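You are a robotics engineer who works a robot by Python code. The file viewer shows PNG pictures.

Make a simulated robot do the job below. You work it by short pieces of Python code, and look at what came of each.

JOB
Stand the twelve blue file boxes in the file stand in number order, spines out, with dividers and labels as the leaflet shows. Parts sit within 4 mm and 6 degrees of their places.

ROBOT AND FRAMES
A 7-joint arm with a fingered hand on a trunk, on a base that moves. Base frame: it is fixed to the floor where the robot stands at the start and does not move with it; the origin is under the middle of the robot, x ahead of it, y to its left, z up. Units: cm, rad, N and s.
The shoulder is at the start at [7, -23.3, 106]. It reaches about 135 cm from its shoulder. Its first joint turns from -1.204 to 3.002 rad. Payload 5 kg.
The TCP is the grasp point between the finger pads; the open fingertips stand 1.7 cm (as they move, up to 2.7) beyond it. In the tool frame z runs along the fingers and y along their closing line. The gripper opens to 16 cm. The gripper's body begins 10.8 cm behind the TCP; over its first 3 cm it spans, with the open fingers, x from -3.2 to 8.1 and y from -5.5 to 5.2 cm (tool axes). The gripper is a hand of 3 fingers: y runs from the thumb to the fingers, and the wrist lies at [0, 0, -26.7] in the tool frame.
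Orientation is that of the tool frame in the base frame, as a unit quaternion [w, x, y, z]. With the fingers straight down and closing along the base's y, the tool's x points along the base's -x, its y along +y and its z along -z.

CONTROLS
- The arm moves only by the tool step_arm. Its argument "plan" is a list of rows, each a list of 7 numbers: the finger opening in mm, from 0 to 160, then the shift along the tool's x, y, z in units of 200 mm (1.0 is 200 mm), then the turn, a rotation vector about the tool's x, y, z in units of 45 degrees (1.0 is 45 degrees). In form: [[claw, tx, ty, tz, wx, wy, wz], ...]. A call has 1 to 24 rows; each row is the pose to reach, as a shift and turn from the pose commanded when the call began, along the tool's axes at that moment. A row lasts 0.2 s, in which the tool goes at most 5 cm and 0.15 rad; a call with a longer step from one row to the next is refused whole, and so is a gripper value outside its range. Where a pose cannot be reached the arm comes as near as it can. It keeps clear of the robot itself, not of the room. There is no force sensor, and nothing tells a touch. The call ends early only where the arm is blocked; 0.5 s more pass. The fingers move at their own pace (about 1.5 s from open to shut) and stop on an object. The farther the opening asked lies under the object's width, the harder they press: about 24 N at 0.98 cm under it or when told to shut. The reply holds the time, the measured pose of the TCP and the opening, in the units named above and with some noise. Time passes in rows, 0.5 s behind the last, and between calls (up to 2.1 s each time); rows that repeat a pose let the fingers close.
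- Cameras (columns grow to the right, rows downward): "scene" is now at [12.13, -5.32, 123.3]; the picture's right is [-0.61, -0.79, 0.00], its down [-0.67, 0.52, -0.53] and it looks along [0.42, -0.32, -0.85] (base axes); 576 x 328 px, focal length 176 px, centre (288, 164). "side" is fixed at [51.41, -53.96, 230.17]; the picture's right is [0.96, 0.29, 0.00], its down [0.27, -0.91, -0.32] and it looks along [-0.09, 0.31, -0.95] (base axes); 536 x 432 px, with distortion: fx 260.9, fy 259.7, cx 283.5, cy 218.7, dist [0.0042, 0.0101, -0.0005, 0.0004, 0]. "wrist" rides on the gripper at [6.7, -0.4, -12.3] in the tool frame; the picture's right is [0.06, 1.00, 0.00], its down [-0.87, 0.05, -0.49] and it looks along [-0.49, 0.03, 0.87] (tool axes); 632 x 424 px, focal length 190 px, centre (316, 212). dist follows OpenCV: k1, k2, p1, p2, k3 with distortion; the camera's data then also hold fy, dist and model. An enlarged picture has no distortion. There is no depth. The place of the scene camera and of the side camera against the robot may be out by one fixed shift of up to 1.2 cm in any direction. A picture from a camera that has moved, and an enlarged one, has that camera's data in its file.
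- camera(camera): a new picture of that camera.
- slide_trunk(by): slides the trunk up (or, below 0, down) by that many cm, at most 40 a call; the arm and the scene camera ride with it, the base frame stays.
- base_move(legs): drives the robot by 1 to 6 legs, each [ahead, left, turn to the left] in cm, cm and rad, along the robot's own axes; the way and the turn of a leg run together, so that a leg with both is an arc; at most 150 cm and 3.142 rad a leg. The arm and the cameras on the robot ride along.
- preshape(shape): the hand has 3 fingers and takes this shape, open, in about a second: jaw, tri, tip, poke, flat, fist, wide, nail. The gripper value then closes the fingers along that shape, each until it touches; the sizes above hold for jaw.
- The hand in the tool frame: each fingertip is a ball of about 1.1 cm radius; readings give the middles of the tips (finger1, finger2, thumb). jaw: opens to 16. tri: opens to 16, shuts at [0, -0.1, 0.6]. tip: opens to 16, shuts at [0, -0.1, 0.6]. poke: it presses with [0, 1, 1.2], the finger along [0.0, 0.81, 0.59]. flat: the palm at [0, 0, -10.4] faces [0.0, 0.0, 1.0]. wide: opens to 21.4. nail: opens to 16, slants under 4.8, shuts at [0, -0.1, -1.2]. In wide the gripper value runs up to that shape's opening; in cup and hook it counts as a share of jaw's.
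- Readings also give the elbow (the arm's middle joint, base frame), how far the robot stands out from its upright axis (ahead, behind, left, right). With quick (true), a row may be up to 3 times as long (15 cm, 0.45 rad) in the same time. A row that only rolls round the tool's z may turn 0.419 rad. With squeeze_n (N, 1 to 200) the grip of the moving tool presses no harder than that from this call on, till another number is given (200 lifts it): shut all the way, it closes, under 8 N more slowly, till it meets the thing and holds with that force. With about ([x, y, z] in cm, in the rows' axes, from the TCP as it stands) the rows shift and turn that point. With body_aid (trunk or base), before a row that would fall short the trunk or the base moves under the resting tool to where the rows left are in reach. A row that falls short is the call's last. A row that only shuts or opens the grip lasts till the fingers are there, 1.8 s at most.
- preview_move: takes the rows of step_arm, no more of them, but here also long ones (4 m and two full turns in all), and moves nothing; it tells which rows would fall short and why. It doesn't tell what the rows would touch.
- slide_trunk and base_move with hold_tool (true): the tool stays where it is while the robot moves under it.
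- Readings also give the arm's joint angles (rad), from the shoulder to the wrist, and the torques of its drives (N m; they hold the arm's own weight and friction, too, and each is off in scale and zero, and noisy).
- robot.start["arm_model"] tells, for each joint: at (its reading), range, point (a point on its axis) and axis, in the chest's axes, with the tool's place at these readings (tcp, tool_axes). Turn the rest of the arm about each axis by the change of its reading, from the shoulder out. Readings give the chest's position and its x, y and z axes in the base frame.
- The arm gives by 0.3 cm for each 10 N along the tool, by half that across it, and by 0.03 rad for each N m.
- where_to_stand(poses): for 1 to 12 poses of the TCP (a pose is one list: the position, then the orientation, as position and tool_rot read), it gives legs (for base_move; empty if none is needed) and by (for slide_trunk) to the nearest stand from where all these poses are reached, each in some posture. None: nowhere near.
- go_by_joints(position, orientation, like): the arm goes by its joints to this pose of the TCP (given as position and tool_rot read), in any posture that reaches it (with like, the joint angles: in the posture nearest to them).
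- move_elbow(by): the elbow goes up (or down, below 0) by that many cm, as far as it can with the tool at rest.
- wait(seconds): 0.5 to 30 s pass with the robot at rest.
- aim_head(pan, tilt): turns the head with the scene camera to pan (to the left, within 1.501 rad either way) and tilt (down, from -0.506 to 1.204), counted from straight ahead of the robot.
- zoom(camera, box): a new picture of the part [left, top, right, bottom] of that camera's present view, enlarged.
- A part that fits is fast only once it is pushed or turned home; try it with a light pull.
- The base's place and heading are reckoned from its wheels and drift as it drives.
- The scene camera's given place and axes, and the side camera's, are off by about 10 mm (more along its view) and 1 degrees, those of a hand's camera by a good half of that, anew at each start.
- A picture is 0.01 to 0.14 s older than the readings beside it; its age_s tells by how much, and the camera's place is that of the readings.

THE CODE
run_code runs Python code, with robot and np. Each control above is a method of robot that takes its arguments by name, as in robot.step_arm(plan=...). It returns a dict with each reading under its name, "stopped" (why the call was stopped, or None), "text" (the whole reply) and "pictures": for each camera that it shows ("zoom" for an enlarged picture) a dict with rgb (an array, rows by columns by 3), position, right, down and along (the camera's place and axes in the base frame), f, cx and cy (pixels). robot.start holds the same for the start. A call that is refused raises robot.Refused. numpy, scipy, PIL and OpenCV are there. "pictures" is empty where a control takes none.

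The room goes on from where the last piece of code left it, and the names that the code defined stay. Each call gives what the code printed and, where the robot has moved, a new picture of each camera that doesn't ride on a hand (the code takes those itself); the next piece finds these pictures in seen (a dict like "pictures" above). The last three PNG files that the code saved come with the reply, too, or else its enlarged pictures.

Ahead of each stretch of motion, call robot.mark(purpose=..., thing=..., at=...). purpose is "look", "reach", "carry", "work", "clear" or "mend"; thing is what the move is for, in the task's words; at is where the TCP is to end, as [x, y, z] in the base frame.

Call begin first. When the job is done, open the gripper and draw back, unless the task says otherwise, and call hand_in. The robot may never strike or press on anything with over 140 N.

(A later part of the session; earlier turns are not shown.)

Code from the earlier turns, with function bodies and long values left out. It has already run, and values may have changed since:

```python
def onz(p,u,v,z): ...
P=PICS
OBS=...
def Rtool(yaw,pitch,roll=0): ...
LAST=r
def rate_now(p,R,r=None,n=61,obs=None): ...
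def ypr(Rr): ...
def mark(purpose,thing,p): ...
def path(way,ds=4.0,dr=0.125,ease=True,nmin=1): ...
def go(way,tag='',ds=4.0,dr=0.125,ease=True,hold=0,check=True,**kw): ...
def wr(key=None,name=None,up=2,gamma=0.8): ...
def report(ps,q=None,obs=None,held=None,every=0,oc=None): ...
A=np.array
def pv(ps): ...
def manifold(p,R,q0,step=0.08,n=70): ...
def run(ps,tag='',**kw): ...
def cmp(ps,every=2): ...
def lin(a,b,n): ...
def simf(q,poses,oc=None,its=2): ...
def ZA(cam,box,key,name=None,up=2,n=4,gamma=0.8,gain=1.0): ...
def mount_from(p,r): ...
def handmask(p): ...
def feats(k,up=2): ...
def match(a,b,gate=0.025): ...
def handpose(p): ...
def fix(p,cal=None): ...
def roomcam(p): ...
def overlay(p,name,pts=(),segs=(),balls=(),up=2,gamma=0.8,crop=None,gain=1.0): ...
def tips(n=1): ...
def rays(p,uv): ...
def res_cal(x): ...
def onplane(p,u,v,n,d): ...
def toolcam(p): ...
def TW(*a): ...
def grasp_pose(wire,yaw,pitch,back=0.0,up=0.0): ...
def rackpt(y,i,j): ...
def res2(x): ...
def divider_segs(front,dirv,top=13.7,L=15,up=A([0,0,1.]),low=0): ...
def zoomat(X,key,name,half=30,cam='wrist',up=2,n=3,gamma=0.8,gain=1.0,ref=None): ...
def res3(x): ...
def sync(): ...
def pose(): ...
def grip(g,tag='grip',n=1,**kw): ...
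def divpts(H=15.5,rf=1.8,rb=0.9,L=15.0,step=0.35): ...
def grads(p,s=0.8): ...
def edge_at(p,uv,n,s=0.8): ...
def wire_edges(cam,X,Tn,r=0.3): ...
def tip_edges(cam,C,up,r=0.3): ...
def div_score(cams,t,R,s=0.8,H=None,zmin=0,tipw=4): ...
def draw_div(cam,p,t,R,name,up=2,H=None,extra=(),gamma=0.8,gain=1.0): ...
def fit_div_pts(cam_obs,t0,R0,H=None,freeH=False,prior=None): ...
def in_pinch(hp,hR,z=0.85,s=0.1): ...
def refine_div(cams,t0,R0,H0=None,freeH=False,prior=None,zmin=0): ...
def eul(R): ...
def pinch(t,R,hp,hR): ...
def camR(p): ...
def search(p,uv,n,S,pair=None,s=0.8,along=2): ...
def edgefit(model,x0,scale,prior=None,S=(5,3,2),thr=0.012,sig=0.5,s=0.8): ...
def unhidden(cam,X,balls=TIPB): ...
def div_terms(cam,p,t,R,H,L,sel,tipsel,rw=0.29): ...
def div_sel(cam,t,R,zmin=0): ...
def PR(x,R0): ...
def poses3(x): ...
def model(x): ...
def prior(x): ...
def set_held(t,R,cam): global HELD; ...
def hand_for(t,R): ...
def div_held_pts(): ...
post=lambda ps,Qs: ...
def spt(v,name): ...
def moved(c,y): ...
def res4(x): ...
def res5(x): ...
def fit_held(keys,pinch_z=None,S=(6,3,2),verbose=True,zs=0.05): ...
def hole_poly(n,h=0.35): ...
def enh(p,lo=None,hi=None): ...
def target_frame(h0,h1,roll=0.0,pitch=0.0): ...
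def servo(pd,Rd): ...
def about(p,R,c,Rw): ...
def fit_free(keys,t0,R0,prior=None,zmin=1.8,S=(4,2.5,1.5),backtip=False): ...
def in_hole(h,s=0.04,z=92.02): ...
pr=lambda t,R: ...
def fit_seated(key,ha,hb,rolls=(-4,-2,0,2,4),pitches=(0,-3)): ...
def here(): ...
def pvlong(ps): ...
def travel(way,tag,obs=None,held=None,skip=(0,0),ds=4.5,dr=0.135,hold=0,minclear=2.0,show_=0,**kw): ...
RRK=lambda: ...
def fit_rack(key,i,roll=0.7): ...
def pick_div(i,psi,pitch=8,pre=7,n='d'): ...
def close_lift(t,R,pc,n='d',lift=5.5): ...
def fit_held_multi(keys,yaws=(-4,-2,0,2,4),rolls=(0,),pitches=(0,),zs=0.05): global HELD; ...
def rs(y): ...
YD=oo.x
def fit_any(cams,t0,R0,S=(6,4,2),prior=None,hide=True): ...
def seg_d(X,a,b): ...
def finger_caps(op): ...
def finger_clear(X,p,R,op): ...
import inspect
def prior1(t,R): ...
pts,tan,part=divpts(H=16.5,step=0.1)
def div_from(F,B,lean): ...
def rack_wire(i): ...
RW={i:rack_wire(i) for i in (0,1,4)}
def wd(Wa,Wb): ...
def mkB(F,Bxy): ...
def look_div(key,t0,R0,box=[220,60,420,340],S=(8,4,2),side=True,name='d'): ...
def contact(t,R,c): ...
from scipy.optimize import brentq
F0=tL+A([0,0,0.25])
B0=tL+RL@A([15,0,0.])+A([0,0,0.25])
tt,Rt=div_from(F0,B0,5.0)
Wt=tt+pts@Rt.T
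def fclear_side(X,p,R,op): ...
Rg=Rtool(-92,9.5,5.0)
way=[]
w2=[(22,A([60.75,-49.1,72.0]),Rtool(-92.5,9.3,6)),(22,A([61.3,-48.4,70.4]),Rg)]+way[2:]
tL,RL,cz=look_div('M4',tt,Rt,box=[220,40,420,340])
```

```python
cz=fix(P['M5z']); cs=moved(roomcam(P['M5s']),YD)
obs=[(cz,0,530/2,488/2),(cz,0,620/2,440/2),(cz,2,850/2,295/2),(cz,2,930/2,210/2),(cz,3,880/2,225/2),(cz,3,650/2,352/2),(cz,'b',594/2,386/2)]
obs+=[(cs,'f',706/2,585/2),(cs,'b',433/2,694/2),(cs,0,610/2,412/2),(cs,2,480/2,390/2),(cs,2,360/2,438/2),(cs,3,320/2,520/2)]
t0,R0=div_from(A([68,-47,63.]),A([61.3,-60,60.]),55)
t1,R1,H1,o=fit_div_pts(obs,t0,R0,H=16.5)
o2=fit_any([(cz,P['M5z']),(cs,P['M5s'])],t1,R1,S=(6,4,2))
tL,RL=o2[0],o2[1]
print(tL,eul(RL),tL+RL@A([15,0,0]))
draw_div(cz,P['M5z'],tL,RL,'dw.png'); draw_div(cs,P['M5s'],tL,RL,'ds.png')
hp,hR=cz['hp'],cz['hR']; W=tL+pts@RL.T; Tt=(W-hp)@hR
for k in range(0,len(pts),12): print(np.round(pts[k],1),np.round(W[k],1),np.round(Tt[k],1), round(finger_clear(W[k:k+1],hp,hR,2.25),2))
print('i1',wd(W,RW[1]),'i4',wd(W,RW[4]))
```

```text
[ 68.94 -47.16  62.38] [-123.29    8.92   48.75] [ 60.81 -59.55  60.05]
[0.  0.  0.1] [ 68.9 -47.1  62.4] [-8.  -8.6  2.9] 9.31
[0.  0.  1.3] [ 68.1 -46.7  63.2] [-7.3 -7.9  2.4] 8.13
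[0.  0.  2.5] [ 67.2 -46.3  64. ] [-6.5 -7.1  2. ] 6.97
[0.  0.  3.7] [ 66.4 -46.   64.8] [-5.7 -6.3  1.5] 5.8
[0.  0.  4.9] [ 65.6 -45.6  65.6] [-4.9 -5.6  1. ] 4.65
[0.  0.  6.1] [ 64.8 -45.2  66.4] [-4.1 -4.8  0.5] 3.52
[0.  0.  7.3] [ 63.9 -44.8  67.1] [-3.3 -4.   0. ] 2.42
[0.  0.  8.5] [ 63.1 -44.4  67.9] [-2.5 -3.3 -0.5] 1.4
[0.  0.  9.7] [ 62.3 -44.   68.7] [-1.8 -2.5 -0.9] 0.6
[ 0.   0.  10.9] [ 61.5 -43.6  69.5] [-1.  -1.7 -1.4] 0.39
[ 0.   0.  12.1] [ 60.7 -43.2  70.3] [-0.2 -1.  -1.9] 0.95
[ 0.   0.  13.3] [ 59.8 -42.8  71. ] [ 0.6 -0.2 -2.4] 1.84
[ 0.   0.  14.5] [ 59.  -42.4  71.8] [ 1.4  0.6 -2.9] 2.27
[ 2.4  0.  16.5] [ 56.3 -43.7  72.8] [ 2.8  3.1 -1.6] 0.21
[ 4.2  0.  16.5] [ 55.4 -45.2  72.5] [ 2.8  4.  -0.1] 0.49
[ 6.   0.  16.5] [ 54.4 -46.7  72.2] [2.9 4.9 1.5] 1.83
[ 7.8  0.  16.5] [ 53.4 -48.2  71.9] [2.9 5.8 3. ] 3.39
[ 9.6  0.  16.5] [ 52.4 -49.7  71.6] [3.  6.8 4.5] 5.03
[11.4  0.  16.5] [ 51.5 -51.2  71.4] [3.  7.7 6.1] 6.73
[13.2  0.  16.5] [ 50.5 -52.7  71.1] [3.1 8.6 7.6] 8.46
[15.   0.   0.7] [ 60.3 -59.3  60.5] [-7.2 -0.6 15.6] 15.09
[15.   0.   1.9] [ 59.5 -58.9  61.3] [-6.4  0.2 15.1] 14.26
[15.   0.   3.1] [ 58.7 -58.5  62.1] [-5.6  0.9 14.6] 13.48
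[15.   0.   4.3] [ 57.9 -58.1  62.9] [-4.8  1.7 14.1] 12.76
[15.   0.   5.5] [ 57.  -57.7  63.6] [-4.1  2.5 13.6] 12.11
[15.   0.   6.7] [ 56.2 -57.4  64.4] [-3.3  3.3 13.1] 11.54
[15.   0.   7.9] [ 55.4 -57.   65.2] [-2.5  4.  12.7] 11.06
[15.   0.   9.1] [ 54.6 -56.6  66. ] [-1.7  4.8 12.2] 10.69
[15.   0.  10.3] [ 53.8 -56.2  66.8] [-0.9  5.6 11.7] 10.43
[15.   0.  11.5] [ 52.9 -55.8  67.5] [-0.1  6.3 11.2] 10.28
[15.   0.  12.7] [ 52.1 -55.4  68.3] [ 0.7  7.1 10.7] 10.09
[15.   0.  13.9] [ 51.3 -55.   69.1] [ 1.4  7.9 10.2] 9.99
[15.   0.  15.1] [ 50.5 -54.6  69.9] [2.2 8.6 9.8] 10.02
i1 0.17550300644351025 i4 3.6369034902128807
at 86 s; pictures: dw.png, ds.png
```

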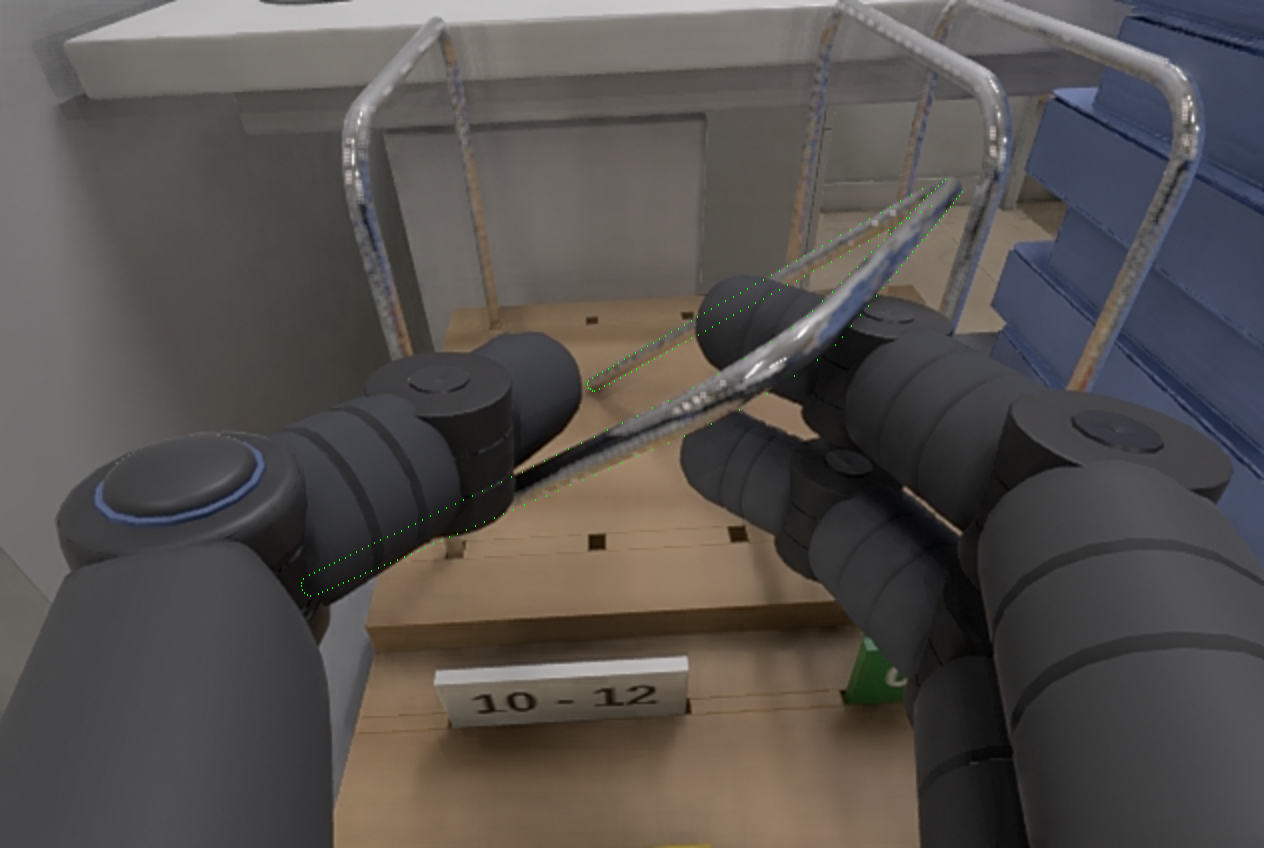

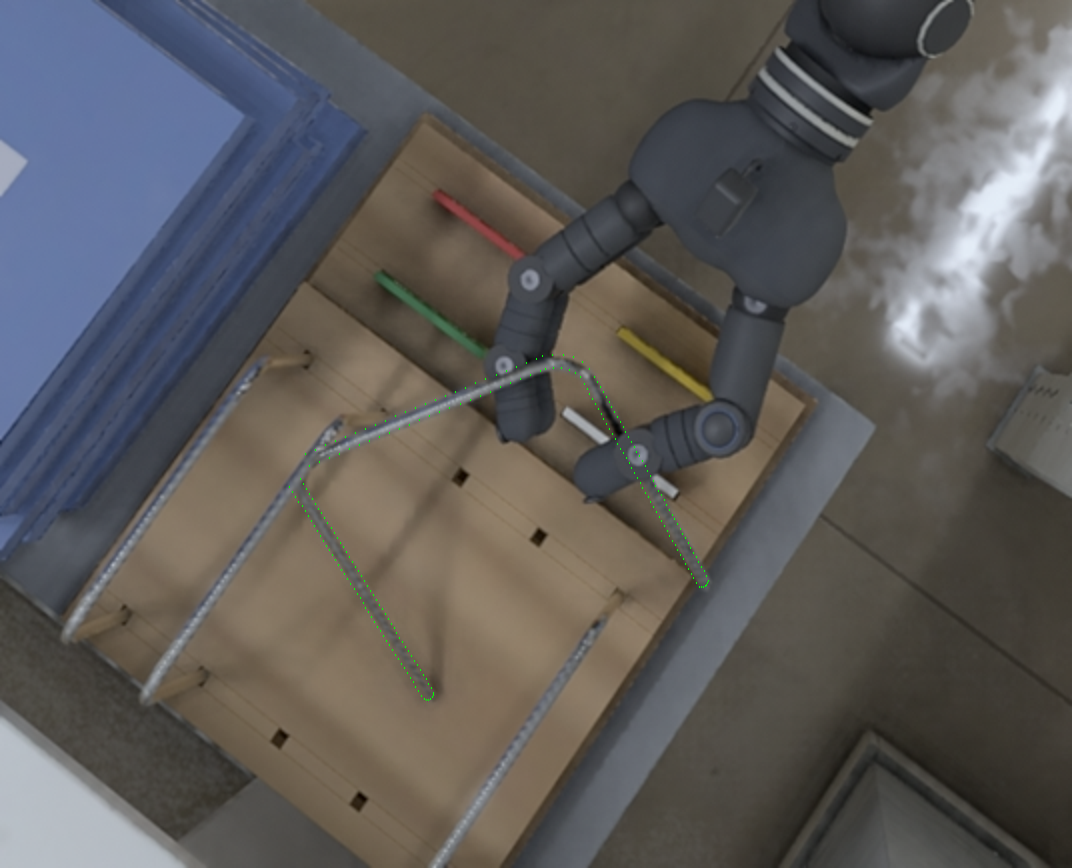

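```python
for j in robot.start['arm_model']['joints'] if 'joints' in robot.start['arm_model'] else []: print(j['range'])
print(robot.start['arm_model'].keys() if hasattr(robot.start['arm_model'],'keys') else type(robot.start['arm_model']))
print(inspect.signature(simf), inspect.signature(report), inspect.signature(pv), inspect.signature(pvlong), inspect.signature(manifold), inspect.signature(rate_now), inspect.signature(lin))
print(simf.__doc__, report.__doc__, manifold.__doc__, rate_now.__doc__, Rtool.__doc__)
print(OBS)
for yp in [(-95,45,90),(-95,60,90),(-95,75,90),(-95,88,90)]:
    w=[(22,A([56.3,-44,63.]),Rtool(*yp))]
    ps=path([here()]+w,ds=2,dr=0.1)
    print(yp,len(ps)); 
    try: report(ps)
    except Exception as e: print('err',e)
```

```text
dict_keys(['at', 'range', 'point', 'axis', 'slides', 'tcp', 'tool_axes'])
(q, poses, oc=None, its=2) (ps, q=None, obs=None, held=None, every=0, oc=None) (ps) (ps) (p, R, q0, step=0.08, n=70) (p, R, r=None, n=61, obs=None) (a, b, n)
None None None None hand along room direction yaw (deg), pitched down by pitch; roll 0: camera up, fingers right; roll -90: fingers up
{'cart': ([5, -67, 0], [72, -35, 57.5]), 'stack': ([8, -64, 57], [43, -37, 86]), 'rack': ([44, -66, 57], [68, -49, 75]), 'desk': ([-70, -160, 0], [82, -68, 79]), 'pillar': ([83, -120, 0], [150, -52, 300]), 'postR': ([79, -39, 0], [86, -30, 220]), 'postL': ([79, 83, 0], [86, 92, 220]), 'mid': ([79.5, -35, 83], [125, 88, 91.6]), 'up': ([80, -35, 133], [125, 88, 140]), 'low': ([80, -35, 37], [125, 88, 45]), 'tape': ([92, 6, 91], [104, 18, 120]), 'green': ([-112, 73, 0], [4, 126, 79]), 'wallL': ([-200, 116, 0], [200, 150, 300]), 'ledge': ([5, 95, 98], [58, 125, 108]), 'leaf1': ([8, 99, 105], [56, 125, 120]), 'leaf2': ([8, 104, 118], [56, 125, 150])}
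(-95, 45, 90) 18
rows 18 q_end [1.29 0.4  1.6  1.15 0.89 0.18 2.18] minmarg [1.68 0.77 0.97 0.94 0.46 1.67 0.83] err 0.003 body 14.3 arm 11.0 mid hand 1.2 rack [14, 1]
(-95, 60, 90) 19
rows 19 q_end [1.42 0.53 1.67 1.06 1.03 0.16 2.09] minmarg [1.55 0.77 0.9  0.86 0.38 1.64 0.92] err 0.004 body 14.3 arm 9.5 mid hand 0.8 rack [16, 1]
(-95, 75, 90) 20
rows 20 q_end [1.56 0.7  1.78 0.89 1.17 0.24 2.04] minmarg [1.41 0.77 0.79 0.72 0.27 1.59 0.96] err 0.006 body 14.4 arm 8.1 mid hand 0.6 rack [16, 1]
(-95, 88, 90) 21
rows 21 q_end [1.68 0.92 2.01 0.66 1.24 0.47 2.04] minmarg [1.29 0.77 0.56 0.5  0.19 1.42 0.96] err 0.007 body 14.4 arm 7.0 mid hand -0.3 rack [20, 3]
at 86 s; pictures: none, as the robot has not moved
```

```python
# label boxes (top edges sampled)
cs=moved(roomcam(P['M3s']),YD)
LABC={}
for nm,a,b in [('red',(437,194),(547,272)),('green',(378,274),(488,356)),('yellow',(621,332),(732,412)),('white',(566,411),(677,494))]:
    LABC[nm]=(onz(cs,a[0]/2,a[1]/2,61.3),onz(cs,b[0]/2,b[1]/2,61.3)); print(nm,np.round(LABC[nm],2).tolist())
LP=np.vstack([a+(b-a)*s+A([0,dy,dz]) for a,b in LABC.values() for s in np.linspace(0,1,25) for dy in(-0.25,0.25) for dz in (0,-1,-2)])
corner_t0=(tL+RL@A([0,0,16.5])-hp)@hR; corner0=tL+RL@A([0,0,16.5]); print(corner_t0,corner0)
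way=[]
for cr,ct,yp in [(corner0+A([-0.3,0,-0.9]),corner_t0,(-93,14,25)),(corner0+A([-1.5,-0.3,-2.3]),A([2.8,2.1,-3.3]),(-95,23,47)),(corner0+A([-3,-0.7,-3.8]),A([2.9,2.4,-2.8]),(-97,34,70)),(A([53.5,-42.8,68]),A([3,2.5,-2.4]),(-98,45,90))]:
    R=Rtool(*yp); p=cr-R@ct; way.append((22,p,R))
ps=path([here()]+way,ds=1.0,dr=0.1)
for g,p,R in ps[::2]+[ps[-1]]:
    print(np.round(p,1),ypr(R),'lab %.1f i1 %.1f i4 %.1f i0 %.1f'%tuple(finger_clear(X,p,R,2.22) for X in (LP,RW[1],RW[4],RW[0])))
report(ps)
```

```text
red [[46.57, -40.06, 61.3], [53.61, -39.85, 61.3]]
green [[46.52, -45.02, 61.3], [53.63, -44.93, 61.3]]
yellow [[58.51, -40.01, 61.3], [65.48, -39.86, 61.3]]
white [[58.51, -44.75, 61.3], [65.51, -44.67, 61.3]]
[ 2.69  1.84 -3.69] [ 57.65 -41.76  73.13]
[ 59.9 -45.   70. ] [-92.23  10.09   7.73] lab 5.7 i1 7.0 i4 4.9 i0 10.9
[ 60.  -45.1  69.8] [-92.86  12.55  18.68] lab 5.2 i1 6.9 i4 4.8 i0 11.0
[ 59.9 -45.1  69.6] [-93.67  15.72  29.32] lab 4.7 i1 6.9 i4 4.8 i0 11.1
[ 59.7 -45.2  69.4] [-94.73  19.9   39.51] lab 4.1 i1 6.7 i4 5.0 i0 11.0
[ 59.2 -45.3  69.1] [-95.48  24.27  49.67] lab 3.8 i1 6.6 i4 5.4 i0 10.8
[ 58.6 -45.6  69. ] [-96.7   28.97  59.42] lab 3.8 i1 6.3 i4 6.0 i0 10.4
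[ 57.8 -45.9  68.8] [-97.01  33.79  69.55] lab 3.8 i1 5.9 i4 6.9 i0 10.0
[ 57.  -46.2  68.5] [-98.06  39.08  78.94] lab 3.8 i1 5.5 i4 7.8 i0 9.5
[ 56.2 -46.6  68.2] [-98.13  43.93  87.91] lab 3.8 i1 4.2 i4 8.4 i0 9.0
[ 56.  -46.6  68.1] [-98.  45.  90.] lab 3.7 i1 3.9 i4 8.4 i0 8.8
rows 18 q_end [1.35 0.45 1.56 1.11 0.93 0.24 2.17] minmarg [1.62 0.76 1.   1.02 0.5  1.74 0.83] err 0.003 body 14.2 arm 12.5 mid hand -1.4 rack [17, 1]
at 86 s; pictures: none, as the robot has not moved
```

```python
mark('mend','divider',way[-1][1])
r=run(ps,'laydown')
wr('M6','m6.png'); ZA('side',[215,275,305,348],'M6s','m6s.png'); ZA('scene',[430,175,526,275],'M6h','m6h.png')
```

```text
laydown t 89.5 stop None room [ 55.98 -46.56  68.06] ypr [-98.18  44.82  89.99] open 2.25 q [1.36 0.45 1.56 1.13 0.93 0.24 2.16] el [35. 15. 96.] zc 105.8
   model [1.35 0.45 1.56 1.11 0.93 0.24 2.17]
at 90 s; pictures: scene, side, m6.png, m6s.png, m6h.png
```

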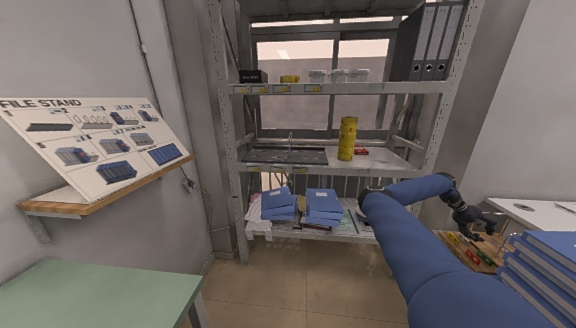

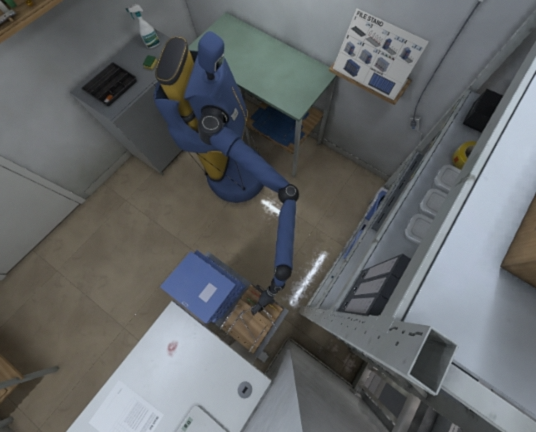

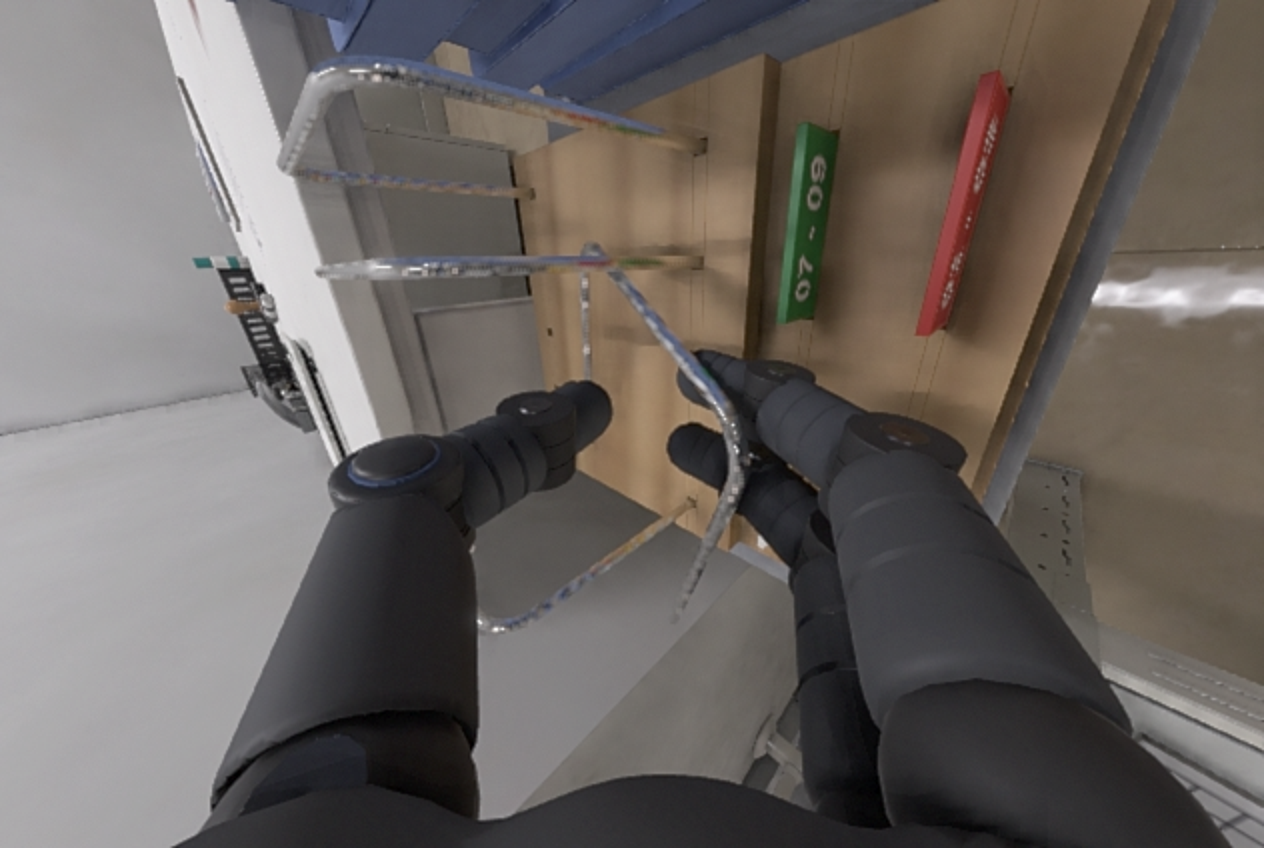

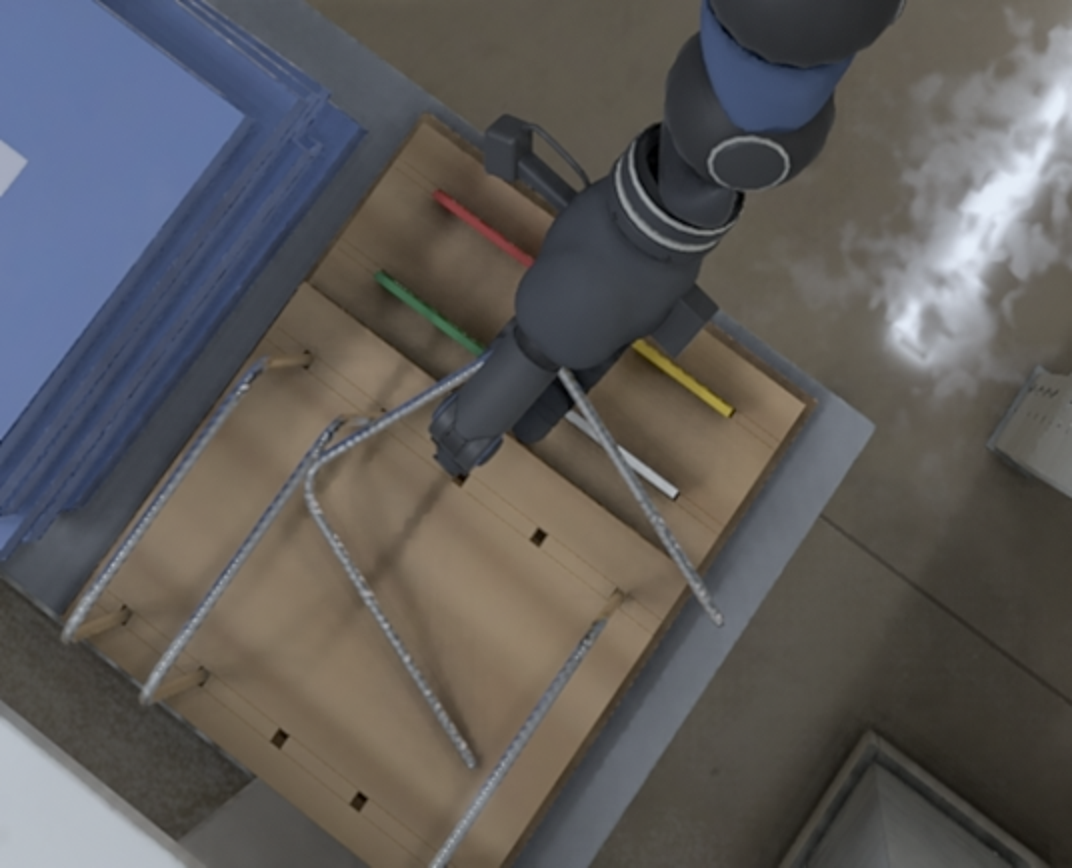

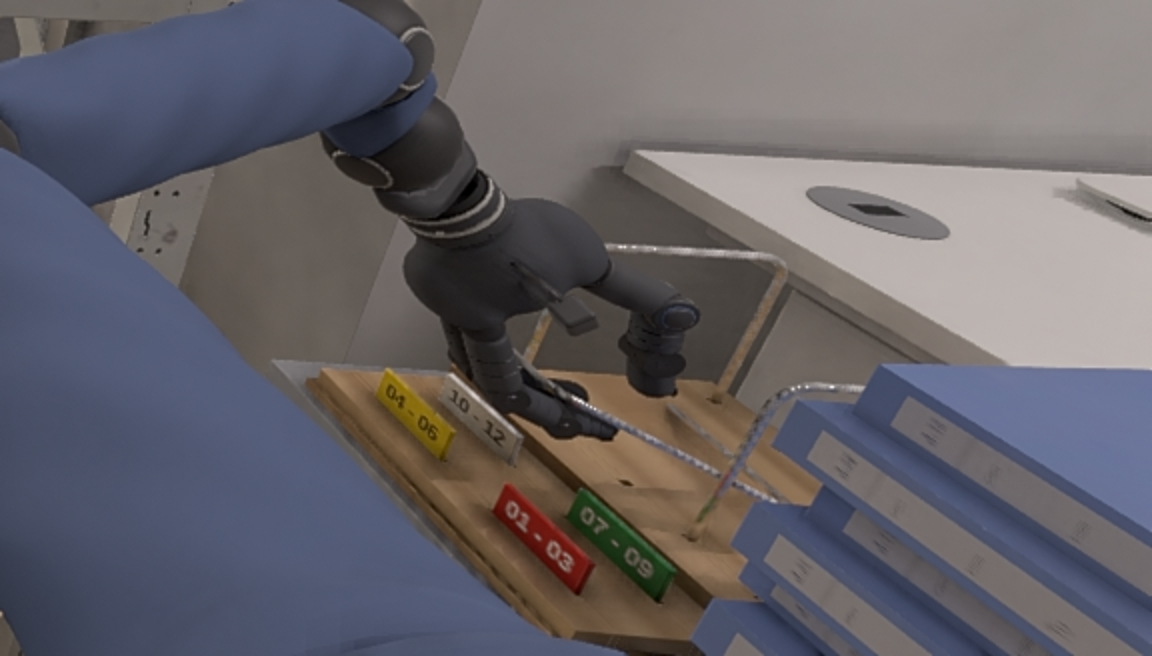

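```python
ZA('wrist',[230,90,420,330],'M6z',None)
cz=fix(P['M6z']); cs=moved(roomcam(P['M6s']),YD); c6=fix(P['M6'])
obs=[(c6,'f',678/2,616/2),(c6,0,720/2,528/2),(c6,2,690/2,368/2),(c6,2,630/2,292/2),(c6,3,586/2,300/2),(c6,3,587/2,360/2)]
obs+=[(cs,'f',718/2,620/2),(cs,'b',473/2,763/2),(cs,0,600/2,427/2),(cs,2,460/2,377/2),(cs,2,360/2,436/2),(cs,3,330/2,535/2)]
t0,R0=div_from(A([70,-48,67.]),A([64,-61,60.]),88)
t1,R1,H1,o=fit_div_pts(obs,t0,R0,H=16.5)
o2=fit_any([(cz,P['M6z']),(cs,P['M6s'])],t1,R1,S=(6,4,2))
tL,RL=o2[0],o2[1]
print(tL,eul(RL),tL+RL@A([15,0,0]))
draw_div(cz,P['M6z'],tL,RL,'dw.png'); draw_div(cs,P['M6s'],tL,RL,'ds.png')
hp,hR=cz['hp'],cz['hR']; W=tL+pts@RL.T; Tt=(W-hp)@hR
for k in range(0,len(pts),12): print(np.round(pts[k],1),np.round(W[k],1),np.round(Tt[k],1), round(finger_clear(W[k:k+1],hp,hR,2.25),2))
print('i1',wd(W,RW[1]),'i4',wd(W,RW[4]))
```

```text
[ 70.44 -47.9   64.41] [-115.28   17.89   76.67] [ 64.34 -60.81  59.8 ]
[0.  0.  0.1] [ 70.3 -47.9  64.4] [-14.4   3.1   2. ] 11.9
[0.  0.  1.3] [ 69.3 -47.4  64.7] [-13.3   3.1   1.6] 10.73
[0.  0.  2.5] [ 68.2 -47.   65. ] [-12.2   3.1   1.3] 9.57
[0.  0.  3.7] [ 67.1 -46.6  65.2] [-11.    3.1   0.9] 8.41
[0.  0.  4.9] [ 66.  -46.2  65.5] [-9.9  3.1  0.5] 7.25
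[0.  0.  6.1] [ 64.9 -45.8  65.7] [-8.7  3.1  0.1] 6.1
[0.  0.  7.3] [ 63.8 -45.3  66. ] [-7.6  3.1 -0.2] 4.95
[0.  0.  8.5] [ 62.7 -44.9  66.3] [-6.5  3.1 -0.6] 3.8
[0.  0.  9.7] [ 61.6 -44.5  66.5] [-5.3  3.1 -1. ] 2.63
[ 0.   0.  10.9] [ 60.5 -44.1  66.8] [-4.2  3.1 -1.3] 1.49
[ 0.   0.  12.1] [ 59.4 -43.6  67.1] [-3.   3.1 -1.7] 0.42
[ 0.   0.  13.3] [ 58.3 -43.2  67.3] [-1.9  3.1 -2.1] -0.32
[ 0.   0.  14.5] [ 57.2 -42.8  67.6] [-0.8  3.1 -2.5] -0.04
[ 2.4  0.  16.5] [ 54.4 -44.2  67.3] [ 1.8  2.1 -1. ] -0.01
[ 4.2  0.  16.5] [ 53.7 -45.7  66.7] [2.3 1.3 0.5] 0.08
[ 6.   0.  16.5] [ 53.  -47.3  66.2] [2.8 0.6 2.1] 1.44
[ 7.8  0.  16.5] [ 52.2 -48.8  65.6] [ 3.3 -0.2  3.6] 3.14
[ 9.6  0.  16.5] [ 51.5 -50.4  65.1] [ 3.8 -1.   5.2] 4.9
[11.4  0.  16.5] [ 50.8 -51.9  64.5] [ 4.4 -1.7  6.7] 6.42
[13.2  0.  16.5] [ 50.1 -53.5  64. ] [ 4.9 -2.5  8.3] 7.97
[15.   0.   0.7] [ 63.7 -60.6  60. ] [-9.7 -3.3 14.7] 16.01
[15.   0.   1.9] [ 62.6 -60.1  60.2] [-8.5 -3.3 14.4] 15.08
[15.   0.   3.1] [ 61.5 -59.7  60.5] [-7.4 -3.3 14. ] 14.19
[15.   0.   4.3] [ 60.4 -59.3  60.7] [-6.2 -3.3 13.6] 13.34
[15.   0.   5.5] [ 59.3 -58.9  61. ] [-5.1 -3.3 13.2] 12.54
[15.   0.   6.7] [ 58.2 -58.5  61.3] [-4.  -3.3 12.9] 11.81
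[15.   0.   7.9] [ 57.1 -58.   61.5] [-2.8 -3.3 12.5] 11.15
[15.   0.   9.1] [ 56.1 -57.6  61.8] [-1.7 -3.3 12.1] 10.57
[15.   0.  10.3] [ 55.  -57.2  62.1] [-0.5 -3.3 11.8] 10.09
[15.   0.  11.5] [ 53.9 -56.8  62.3] [ 0.6 -3.3 11.4] 9.73
[15.   0.  12.7] [ 52.8 -56.3  62.6] [ 1.7 -3.3 11. ] 9.49
[15.   0.  13.9] [ 51.7 -55.9  62.9] [ 2.9 -3.3 10.6] 9.37
[15.   0.  15.1] [ 50.6 -55.5  63.1] [ 4.  -3.3 10.3] 9.4
i1 -0.15184492075560319 i4 3.3754194389607655
at 90 s; pictures: dw.png, ds.png
```

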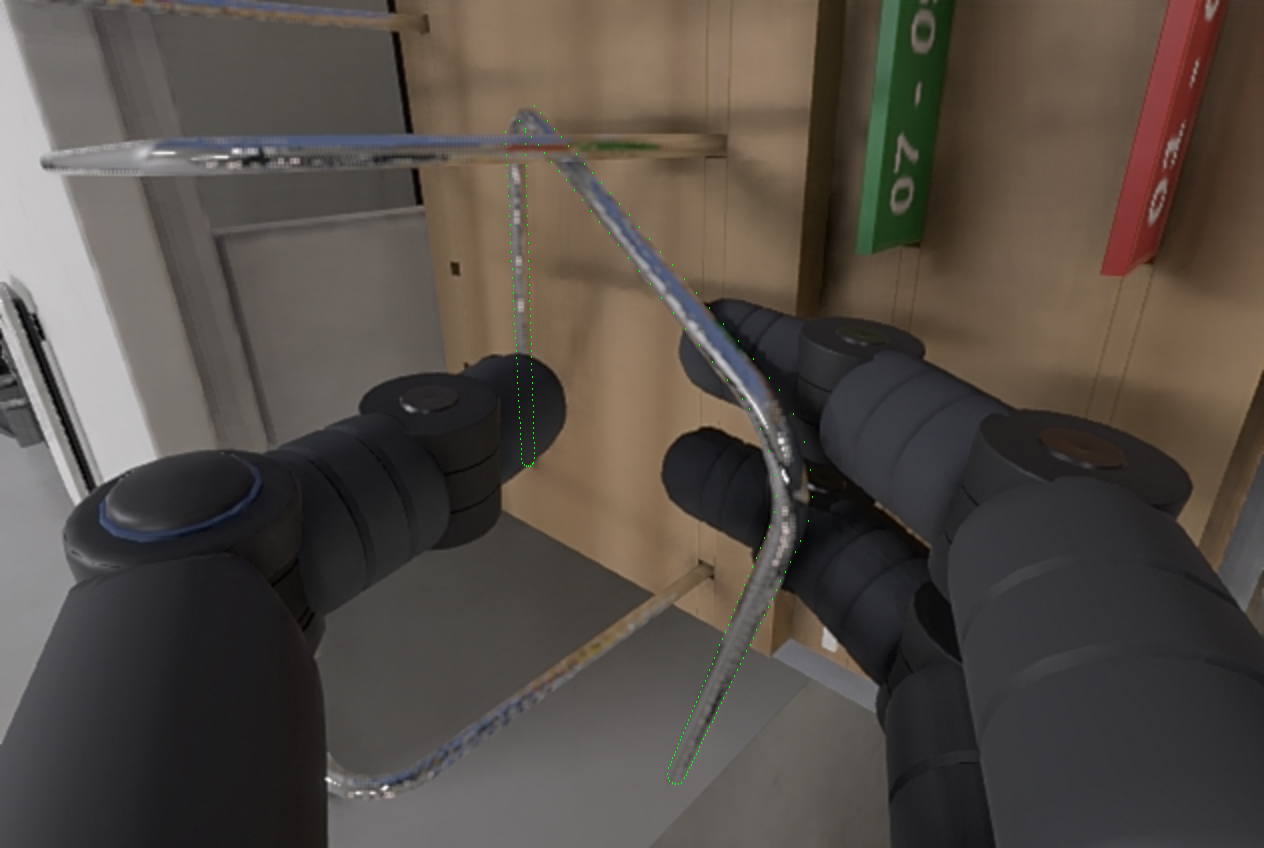

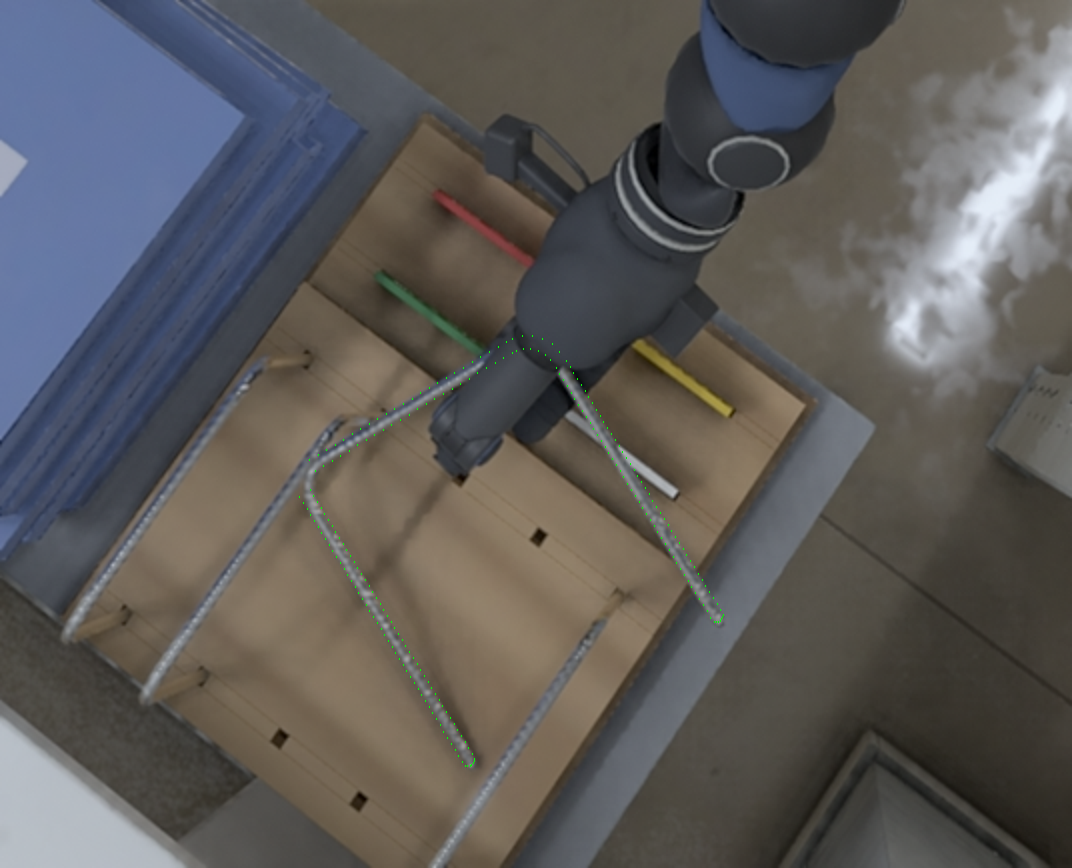

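```python
dip2=A([-1.5,3.97,-1.7]); d0=hp+hR@dip2; print(d0)
way=[]
for dd,yp in [(d0+A([-0.7,0.9,-0.8]),(-96,52,90)),(d0+A([-1.3,1.9,-2.0]),(-96,62,90)),(A([56.5,-40.2,63.2]),(-97,74,90))]:
    R=Rtool(*yp); way.append((22,dd-R@dip2,R))
ps=path([here()]+way,ds=0.8,dr=0.07)
for g,p,R in ps:
    print(np.round(p,1),ypr(R),'lab %.2f i1 %.1f i4 %.1f i0 %.1f'%tuple(finger_clear(X,p,R,2.22) for X in (LP,RW[1],RW[4],RW[0])), 'cam',np.round(p+R@A([8.1,0,-12.3]),1),'ball',np.round(p+R@A([-1.5,2.2,.6]),1),'th',np.round(p+R@A([0,-2.3,.5]),1))
report(ps)
cs=moved(roomcam(P['M6s']),YD)
for uv,z in [((365,128),60.5),((330,95),74),((245,117),85)]: print(onz(cs,uv[0]/2,uv[1]/2,z))
```

```text
[ 57.99 -42.83  66.44]
[ 55.8 -46.5  67.8] [-97.58  46.53  89.97] lab 3.45 i1 3.8 i4 8.7 i0 8.6 cam [ 48.9 -37.   76.7] ball [ 57.5 -45.5  65.8] th [ 55.6 -48.5  69. ]
[ 55.6 -46.2  67.2] [-96.72  49.61  89.96] lab 2.90 i1 3.7 i4 9.1 i0 8.5 cam [ 48.4 -37.3  76.6] ball [ 57.2 -45.1  65.3] th [ 55.3 -48.2  68.3]
[ 55.3 -45.9  66.6] [-96.    52.73  90.  ] lab 2.36 i1 3.7 i4 9.6 i0 8.3 cam [ 48.  -37.6  76.4] ball [ 56.9 -44.6  64.8] th [ 55.1 -48.   67.6]
[ 55.1 -45.6  66. ] [-96.    55.95  90.  ] lab 1.89 i1 3.6 i4 10.0 i0 8.1 cam [ 47.7 -37.9  76.2] ball [ 56.7 -44.2  64.3] th [ 54.9 -47.7  66.9]
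[ 54.9 -45.3  65.4] [-96.    59.16  90.  ] lab 1.50 i1 3.5 i4 10.3 i0 7.8 cam [ 47.5 -38.2  75.9] ball [ 56.5 -43.9  63.7] th [ 54.6 -47.5  66.1]
[ 54.7 -45.   64.7] [-96.03  62.5   90.01] lab 1.22 i1 3.1 i4 10.4 i0 7.6 cam [ 47.3 -38.5  75.6] ball [ 56.4 -43.5  63.2] th [ 54.5 -47.3  65.3]
[ 54.6 -44.8  64.1] [-96.29  66.1   90.06] lab 1.11 i1 2.9 i4 10.5 i0 7.3 cam [ 47.1 -38.9  75.3] ball [ 56.3 -43.2  62.6] th [ 54.4 -47.1  64.6]
[ 54.5 -44.5  63.4] [-96.58  69.69  90.07] lab 0.81 i1 2.6 i4 10.6 i0 7.1 cam [ 47.  -39.4  75. ] ball [ 56.2 -42.9  62.1] th [ 54.3 -46.8  63.8]
[ 54.5 -44.4  62.9] [-96.85  72.56  90.04] lab 0.40 i1 2.4 i4 10.7 i0 7.0 cam [ 46.9 -39.7  74.7] ball [ 56.2 -42.6  61.7] th [ 54.2 -46.7  63.1]
[ 54.5 -44.3  62.7] [-97.  74.  90.] lab 0.20 i1 2.3 i4 10.7 i0 6.9 cam [ 46.9 -39.9  74.5] ball [ 56.2 -42.5  61.5] th [ 54.2 -46.6  62.8]
rows 10 q_end [1.52 0.68 1.73 0.95 1.19 0.18 2.06] minmarg [1.44 0.86 0.83 0.92 0.28 1.78 0.85] err 0.003 body 17.3 arm 7.1 stack hand -1.3 rack [0, 1]
[ 41.32 -39.62  60.5 ]
[ 40.93 -39.12  74.  ]
[ 40.17 -41.93  85.  ]
at 90 s; pictures: none, as the robot has not moved
```

```python
way[-1]=(22,way[-1][1]+A([0,0,0.2]),way[-1][2])
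ps=path([here()]+way,ds=0.8,dr=0.07)
mark('mend','divider',way[-1][1])
r=run(ps,'laydown2')
wr('M7','m7.png'); ZA('side',[215,275,305,348],'M7s','m7s.png'); ZA('scene',[430,175,526,275],'M7h','m7h.png')
```

```text
laydown2 t 91.9 stop None room [ 54.32 -44.22  62.98] ypr [-96.89  73.88  90.18] open 2.3 q [1.52 0.66 1.71 0.98 1.2  0.16 2.05] el [ 34.   3. 103.] zc 105.82
   model [1.53 0.68 1.73 0.95 1.19 0.18 2.06]
at 92 s; pictures: scene, side, m7.png, m7s.png, m7h.png
```

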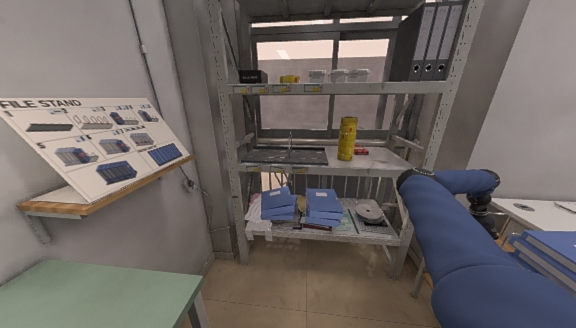

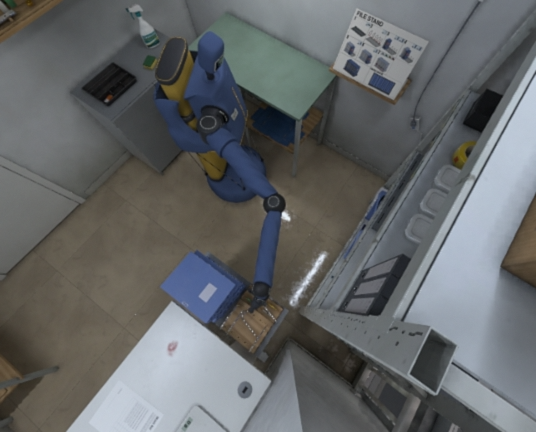

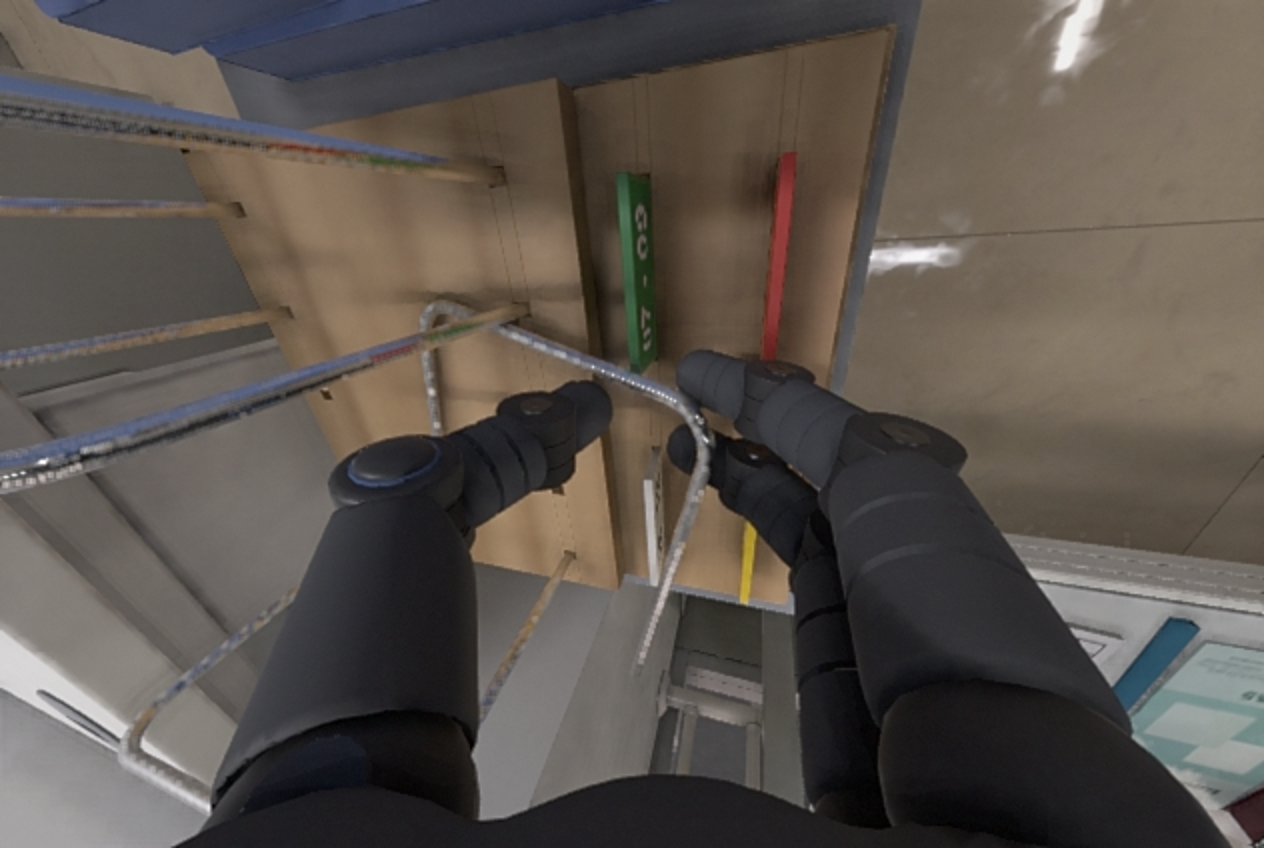

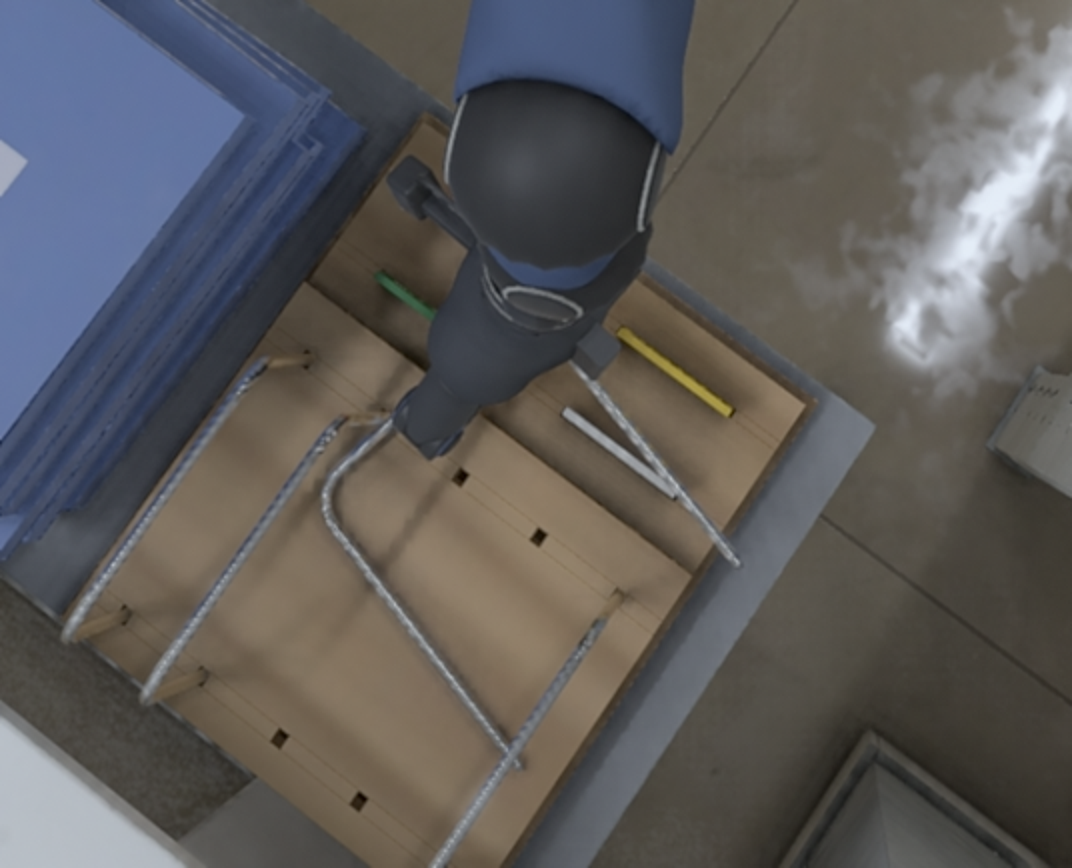

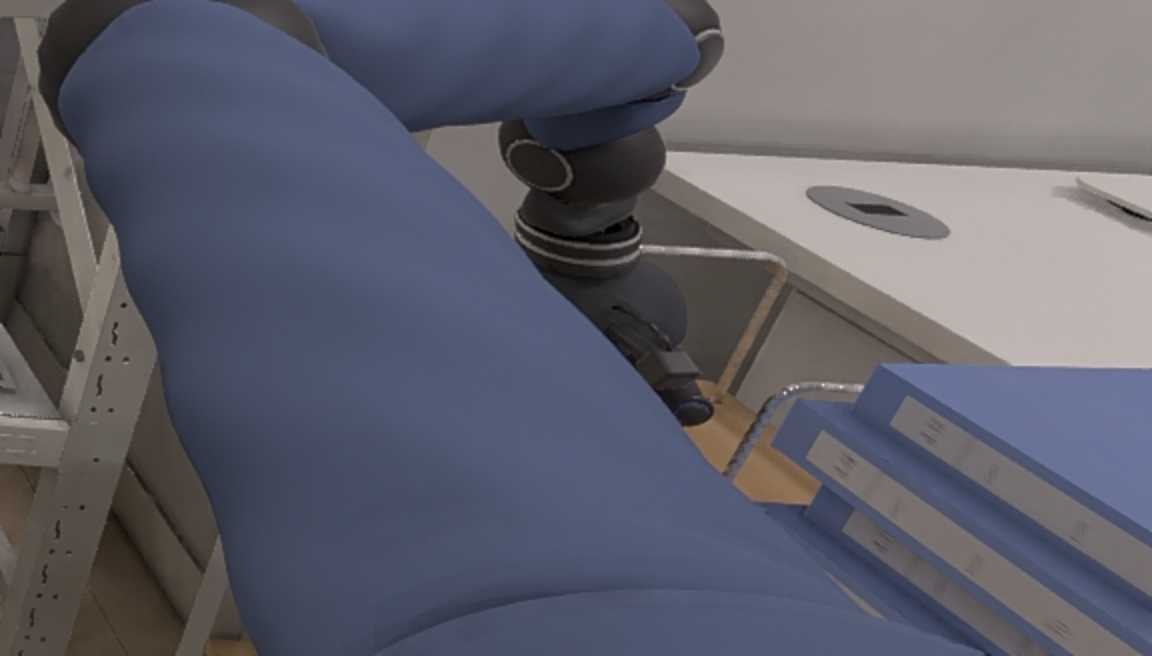

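```python
ZA('wrist',[190,130,420,350],'M7z',None)
cz=fix(P['M7z']); cs=moved(roomcam(P['M7s']),YD); c6=fix(P['M7'])
obs=[(c6,'f',639/2,664/2),(c6,0,690/2,510/2),(c6,2,640/2,383/2),(c6,2,530/2,340/2),(c6,3,430/2,370/2),(c6,3,436/2,425/2)]
obs+=[(cs,'f',738/2,563/2),(cs,'b',520/2,764/2),(cs,0,600/2,396/2),(cs,2,370/2,441/2),(cs,3,360/2,563/2)]
t0,R0=div_from(A([70,-45,63.]),A([66,-59,60.]),88)
t1,R1,H1,o=fit_div_pts(obs,t0,R0,H=16.5)
o2=fit_any([(cz,P['M7z']),(cs,P['M7s'])],t1,R1,S=(6,4,2))
tL,RL=o2[0],o2[1]
print(tL,eul(RL),tL+RL@A([15,0,0]))
draw_div(cz,P['M7z'],tL,RL,'dw.png')
hp,hR=cz['hp'],cz['hR']; W=tL+pts@RL.T; Tt=(W-hp)@hR
for k in range(0,len(pts),12): print(np.round(pts[k],1),np.round(W[k],1),np.round(Tt[k],1), round(finger_clear(W[k:k+1],hp,hR,2.25),2))
print('i1',wd(W,RW[1]),'i4',wd(W,RW[4]), LAST['fingertips'])
```

```text
[ 69.53 -45.17  63.13] [-102.85   14.43   88.51] [ 66.3  -59.33  59.39]
[0.  0.  0.1] [ 69.4 -45.1  63.1] [-15.2   0.8  -0.5] 12.64
[0.  0.  1.3] [ 68.3 -44.9  63.2] [-14.    0.9  -0.6] 11.45
[0.  0.  2.5] [ 67.1 -44.6  63.2] [-12.8   1.   -0.6] 10.26
[0.  0.  3.7] [ 65.9 -44.4  63.2] [-11.6   1.1  -0.7] 9.07
[0.  0.  4.9] [ 64.7 -44.1  63.3] [-10.4   1.2  -0.8] 7.89
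[0.  0.  6.1] [ 63.6 -43.9  63.3] [-9.2  1.3 -0.8] 6.71
[0.  0.  7.3] [ 62.4 -43.6  63.3] [-8.   1.4 -0.9] 5.54
[0.  0.  8.5] [ 61.2 -43.3  63.3] [-6.8  1.5 -1. ] 4.37
[0.  0.  9.7] [ 60.1 -43.1  63.4] [-5.6  1.6 -1. ] 3.22
[ 0.   0.  10.9] [ 58.9 -42.8  63.4] [-4.4  1.7 -1.1] 2.1
[ 0.   0.  12.1] [ 57.7 -42.6  63.4] [-3.2  1.8 -1.1] 1.06
[ 0.   0.  13.3] [ 56.6 -42.3  63.5] [-2.   1.9 -1.2] 0.29
[ 0.   0.  14.5] [ 55.4 -42.   63.5] [-0.8  2.  -1.3] 0.3
[ 2.4  0.  16.5] [ 52.9 -43.9  62.9] [ 1.4  0.1 -0.1] 1.08
[ 4.2  0.  16.5] [ 52.5 -45.6  62.5] [ 1.6 -1.4  0.8] 0.63
[ 6.   0.  16.5] [ 52.1 -47.3  62.1] [ 1.7 -2.9  1.7] 0.98
[ 7.8  0.  16.5] [ 51.7 -49.   61.6] [ 1.9 -4.5  2.6] 2.35
[ 9.6  0.  16.5] [ 51.4 -50.7  61.2] [ 2.1 -6.   3.5] 4.0
[11.4  0.  16.5] [ 51.  -52.4  60.7] [ 2.3 -7.6  4.4] 5.72
[13.2  0.  16.5] [ 50.6 -54.1  60.3] [ 2.4 -9.1  5.3] 7.47
[15.   0.   0.7] [ 65.6 -59.2  59.4] [-13.1 -12.    7.1] 16.33
[15.   0.   1.9] [ 64.4 -58.9  59.4] [-11.9 -11.9   7. ] 15.38
[15.   0.   3.1] [ 63.3 -58.7  59.5] [-10.7 -11.8   6.9] 14.46
[15.   0.   4.3] [ 62.1 -58.4  59.5] [ -9.5 -11.7   6.9] 13.57
[15.   0.   5.5] [ 60.9 -58.1  59.5] [ -8.3 -11.6   6.8] 12.74
[15.   0.   6.7] [ 59.8 -57.9  59.6] [ -7.1 -11.5   6.8] 11.96
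[15.   0.   7.9] [ 58.6 -57.6  59.6] [ -5.9 -11.4   6.7] 11.25
[15.   0.   9.1] [ 57.4 -57.4  59.6] [ -4.7 -11.3   6.6] 10.62
[15.   0.  10.3] [ 56.2 -57.1  59.7] [ -3.6 -11.2   6.6] 10.08
[15.   0.  11.5] [ 55.1 -56.8  59.7] [ -2.4 -11.1   6.5] 9.65
[15.   0.  12.7] [ 53.9 -56.6  59.7] [ -1.2 -11.    6.5] 9.34
[15.   0.  13.9] [ 52.7 -56.3  59.7] [  0.  -10.9   6.4] 9.16
[15.   0.  15.1] [ 51.6 -56.1  59.8] [  1.2 -10.8   6.3] 9.11
i1 -0.17406195779790717 i4 5.314242765625886 [[1.47, 2.19, 0.6], [-1.46, 2.19, 0.62], [-0.02, -2.3, 0.44]]
at 92 s; pictures: dw.png
```

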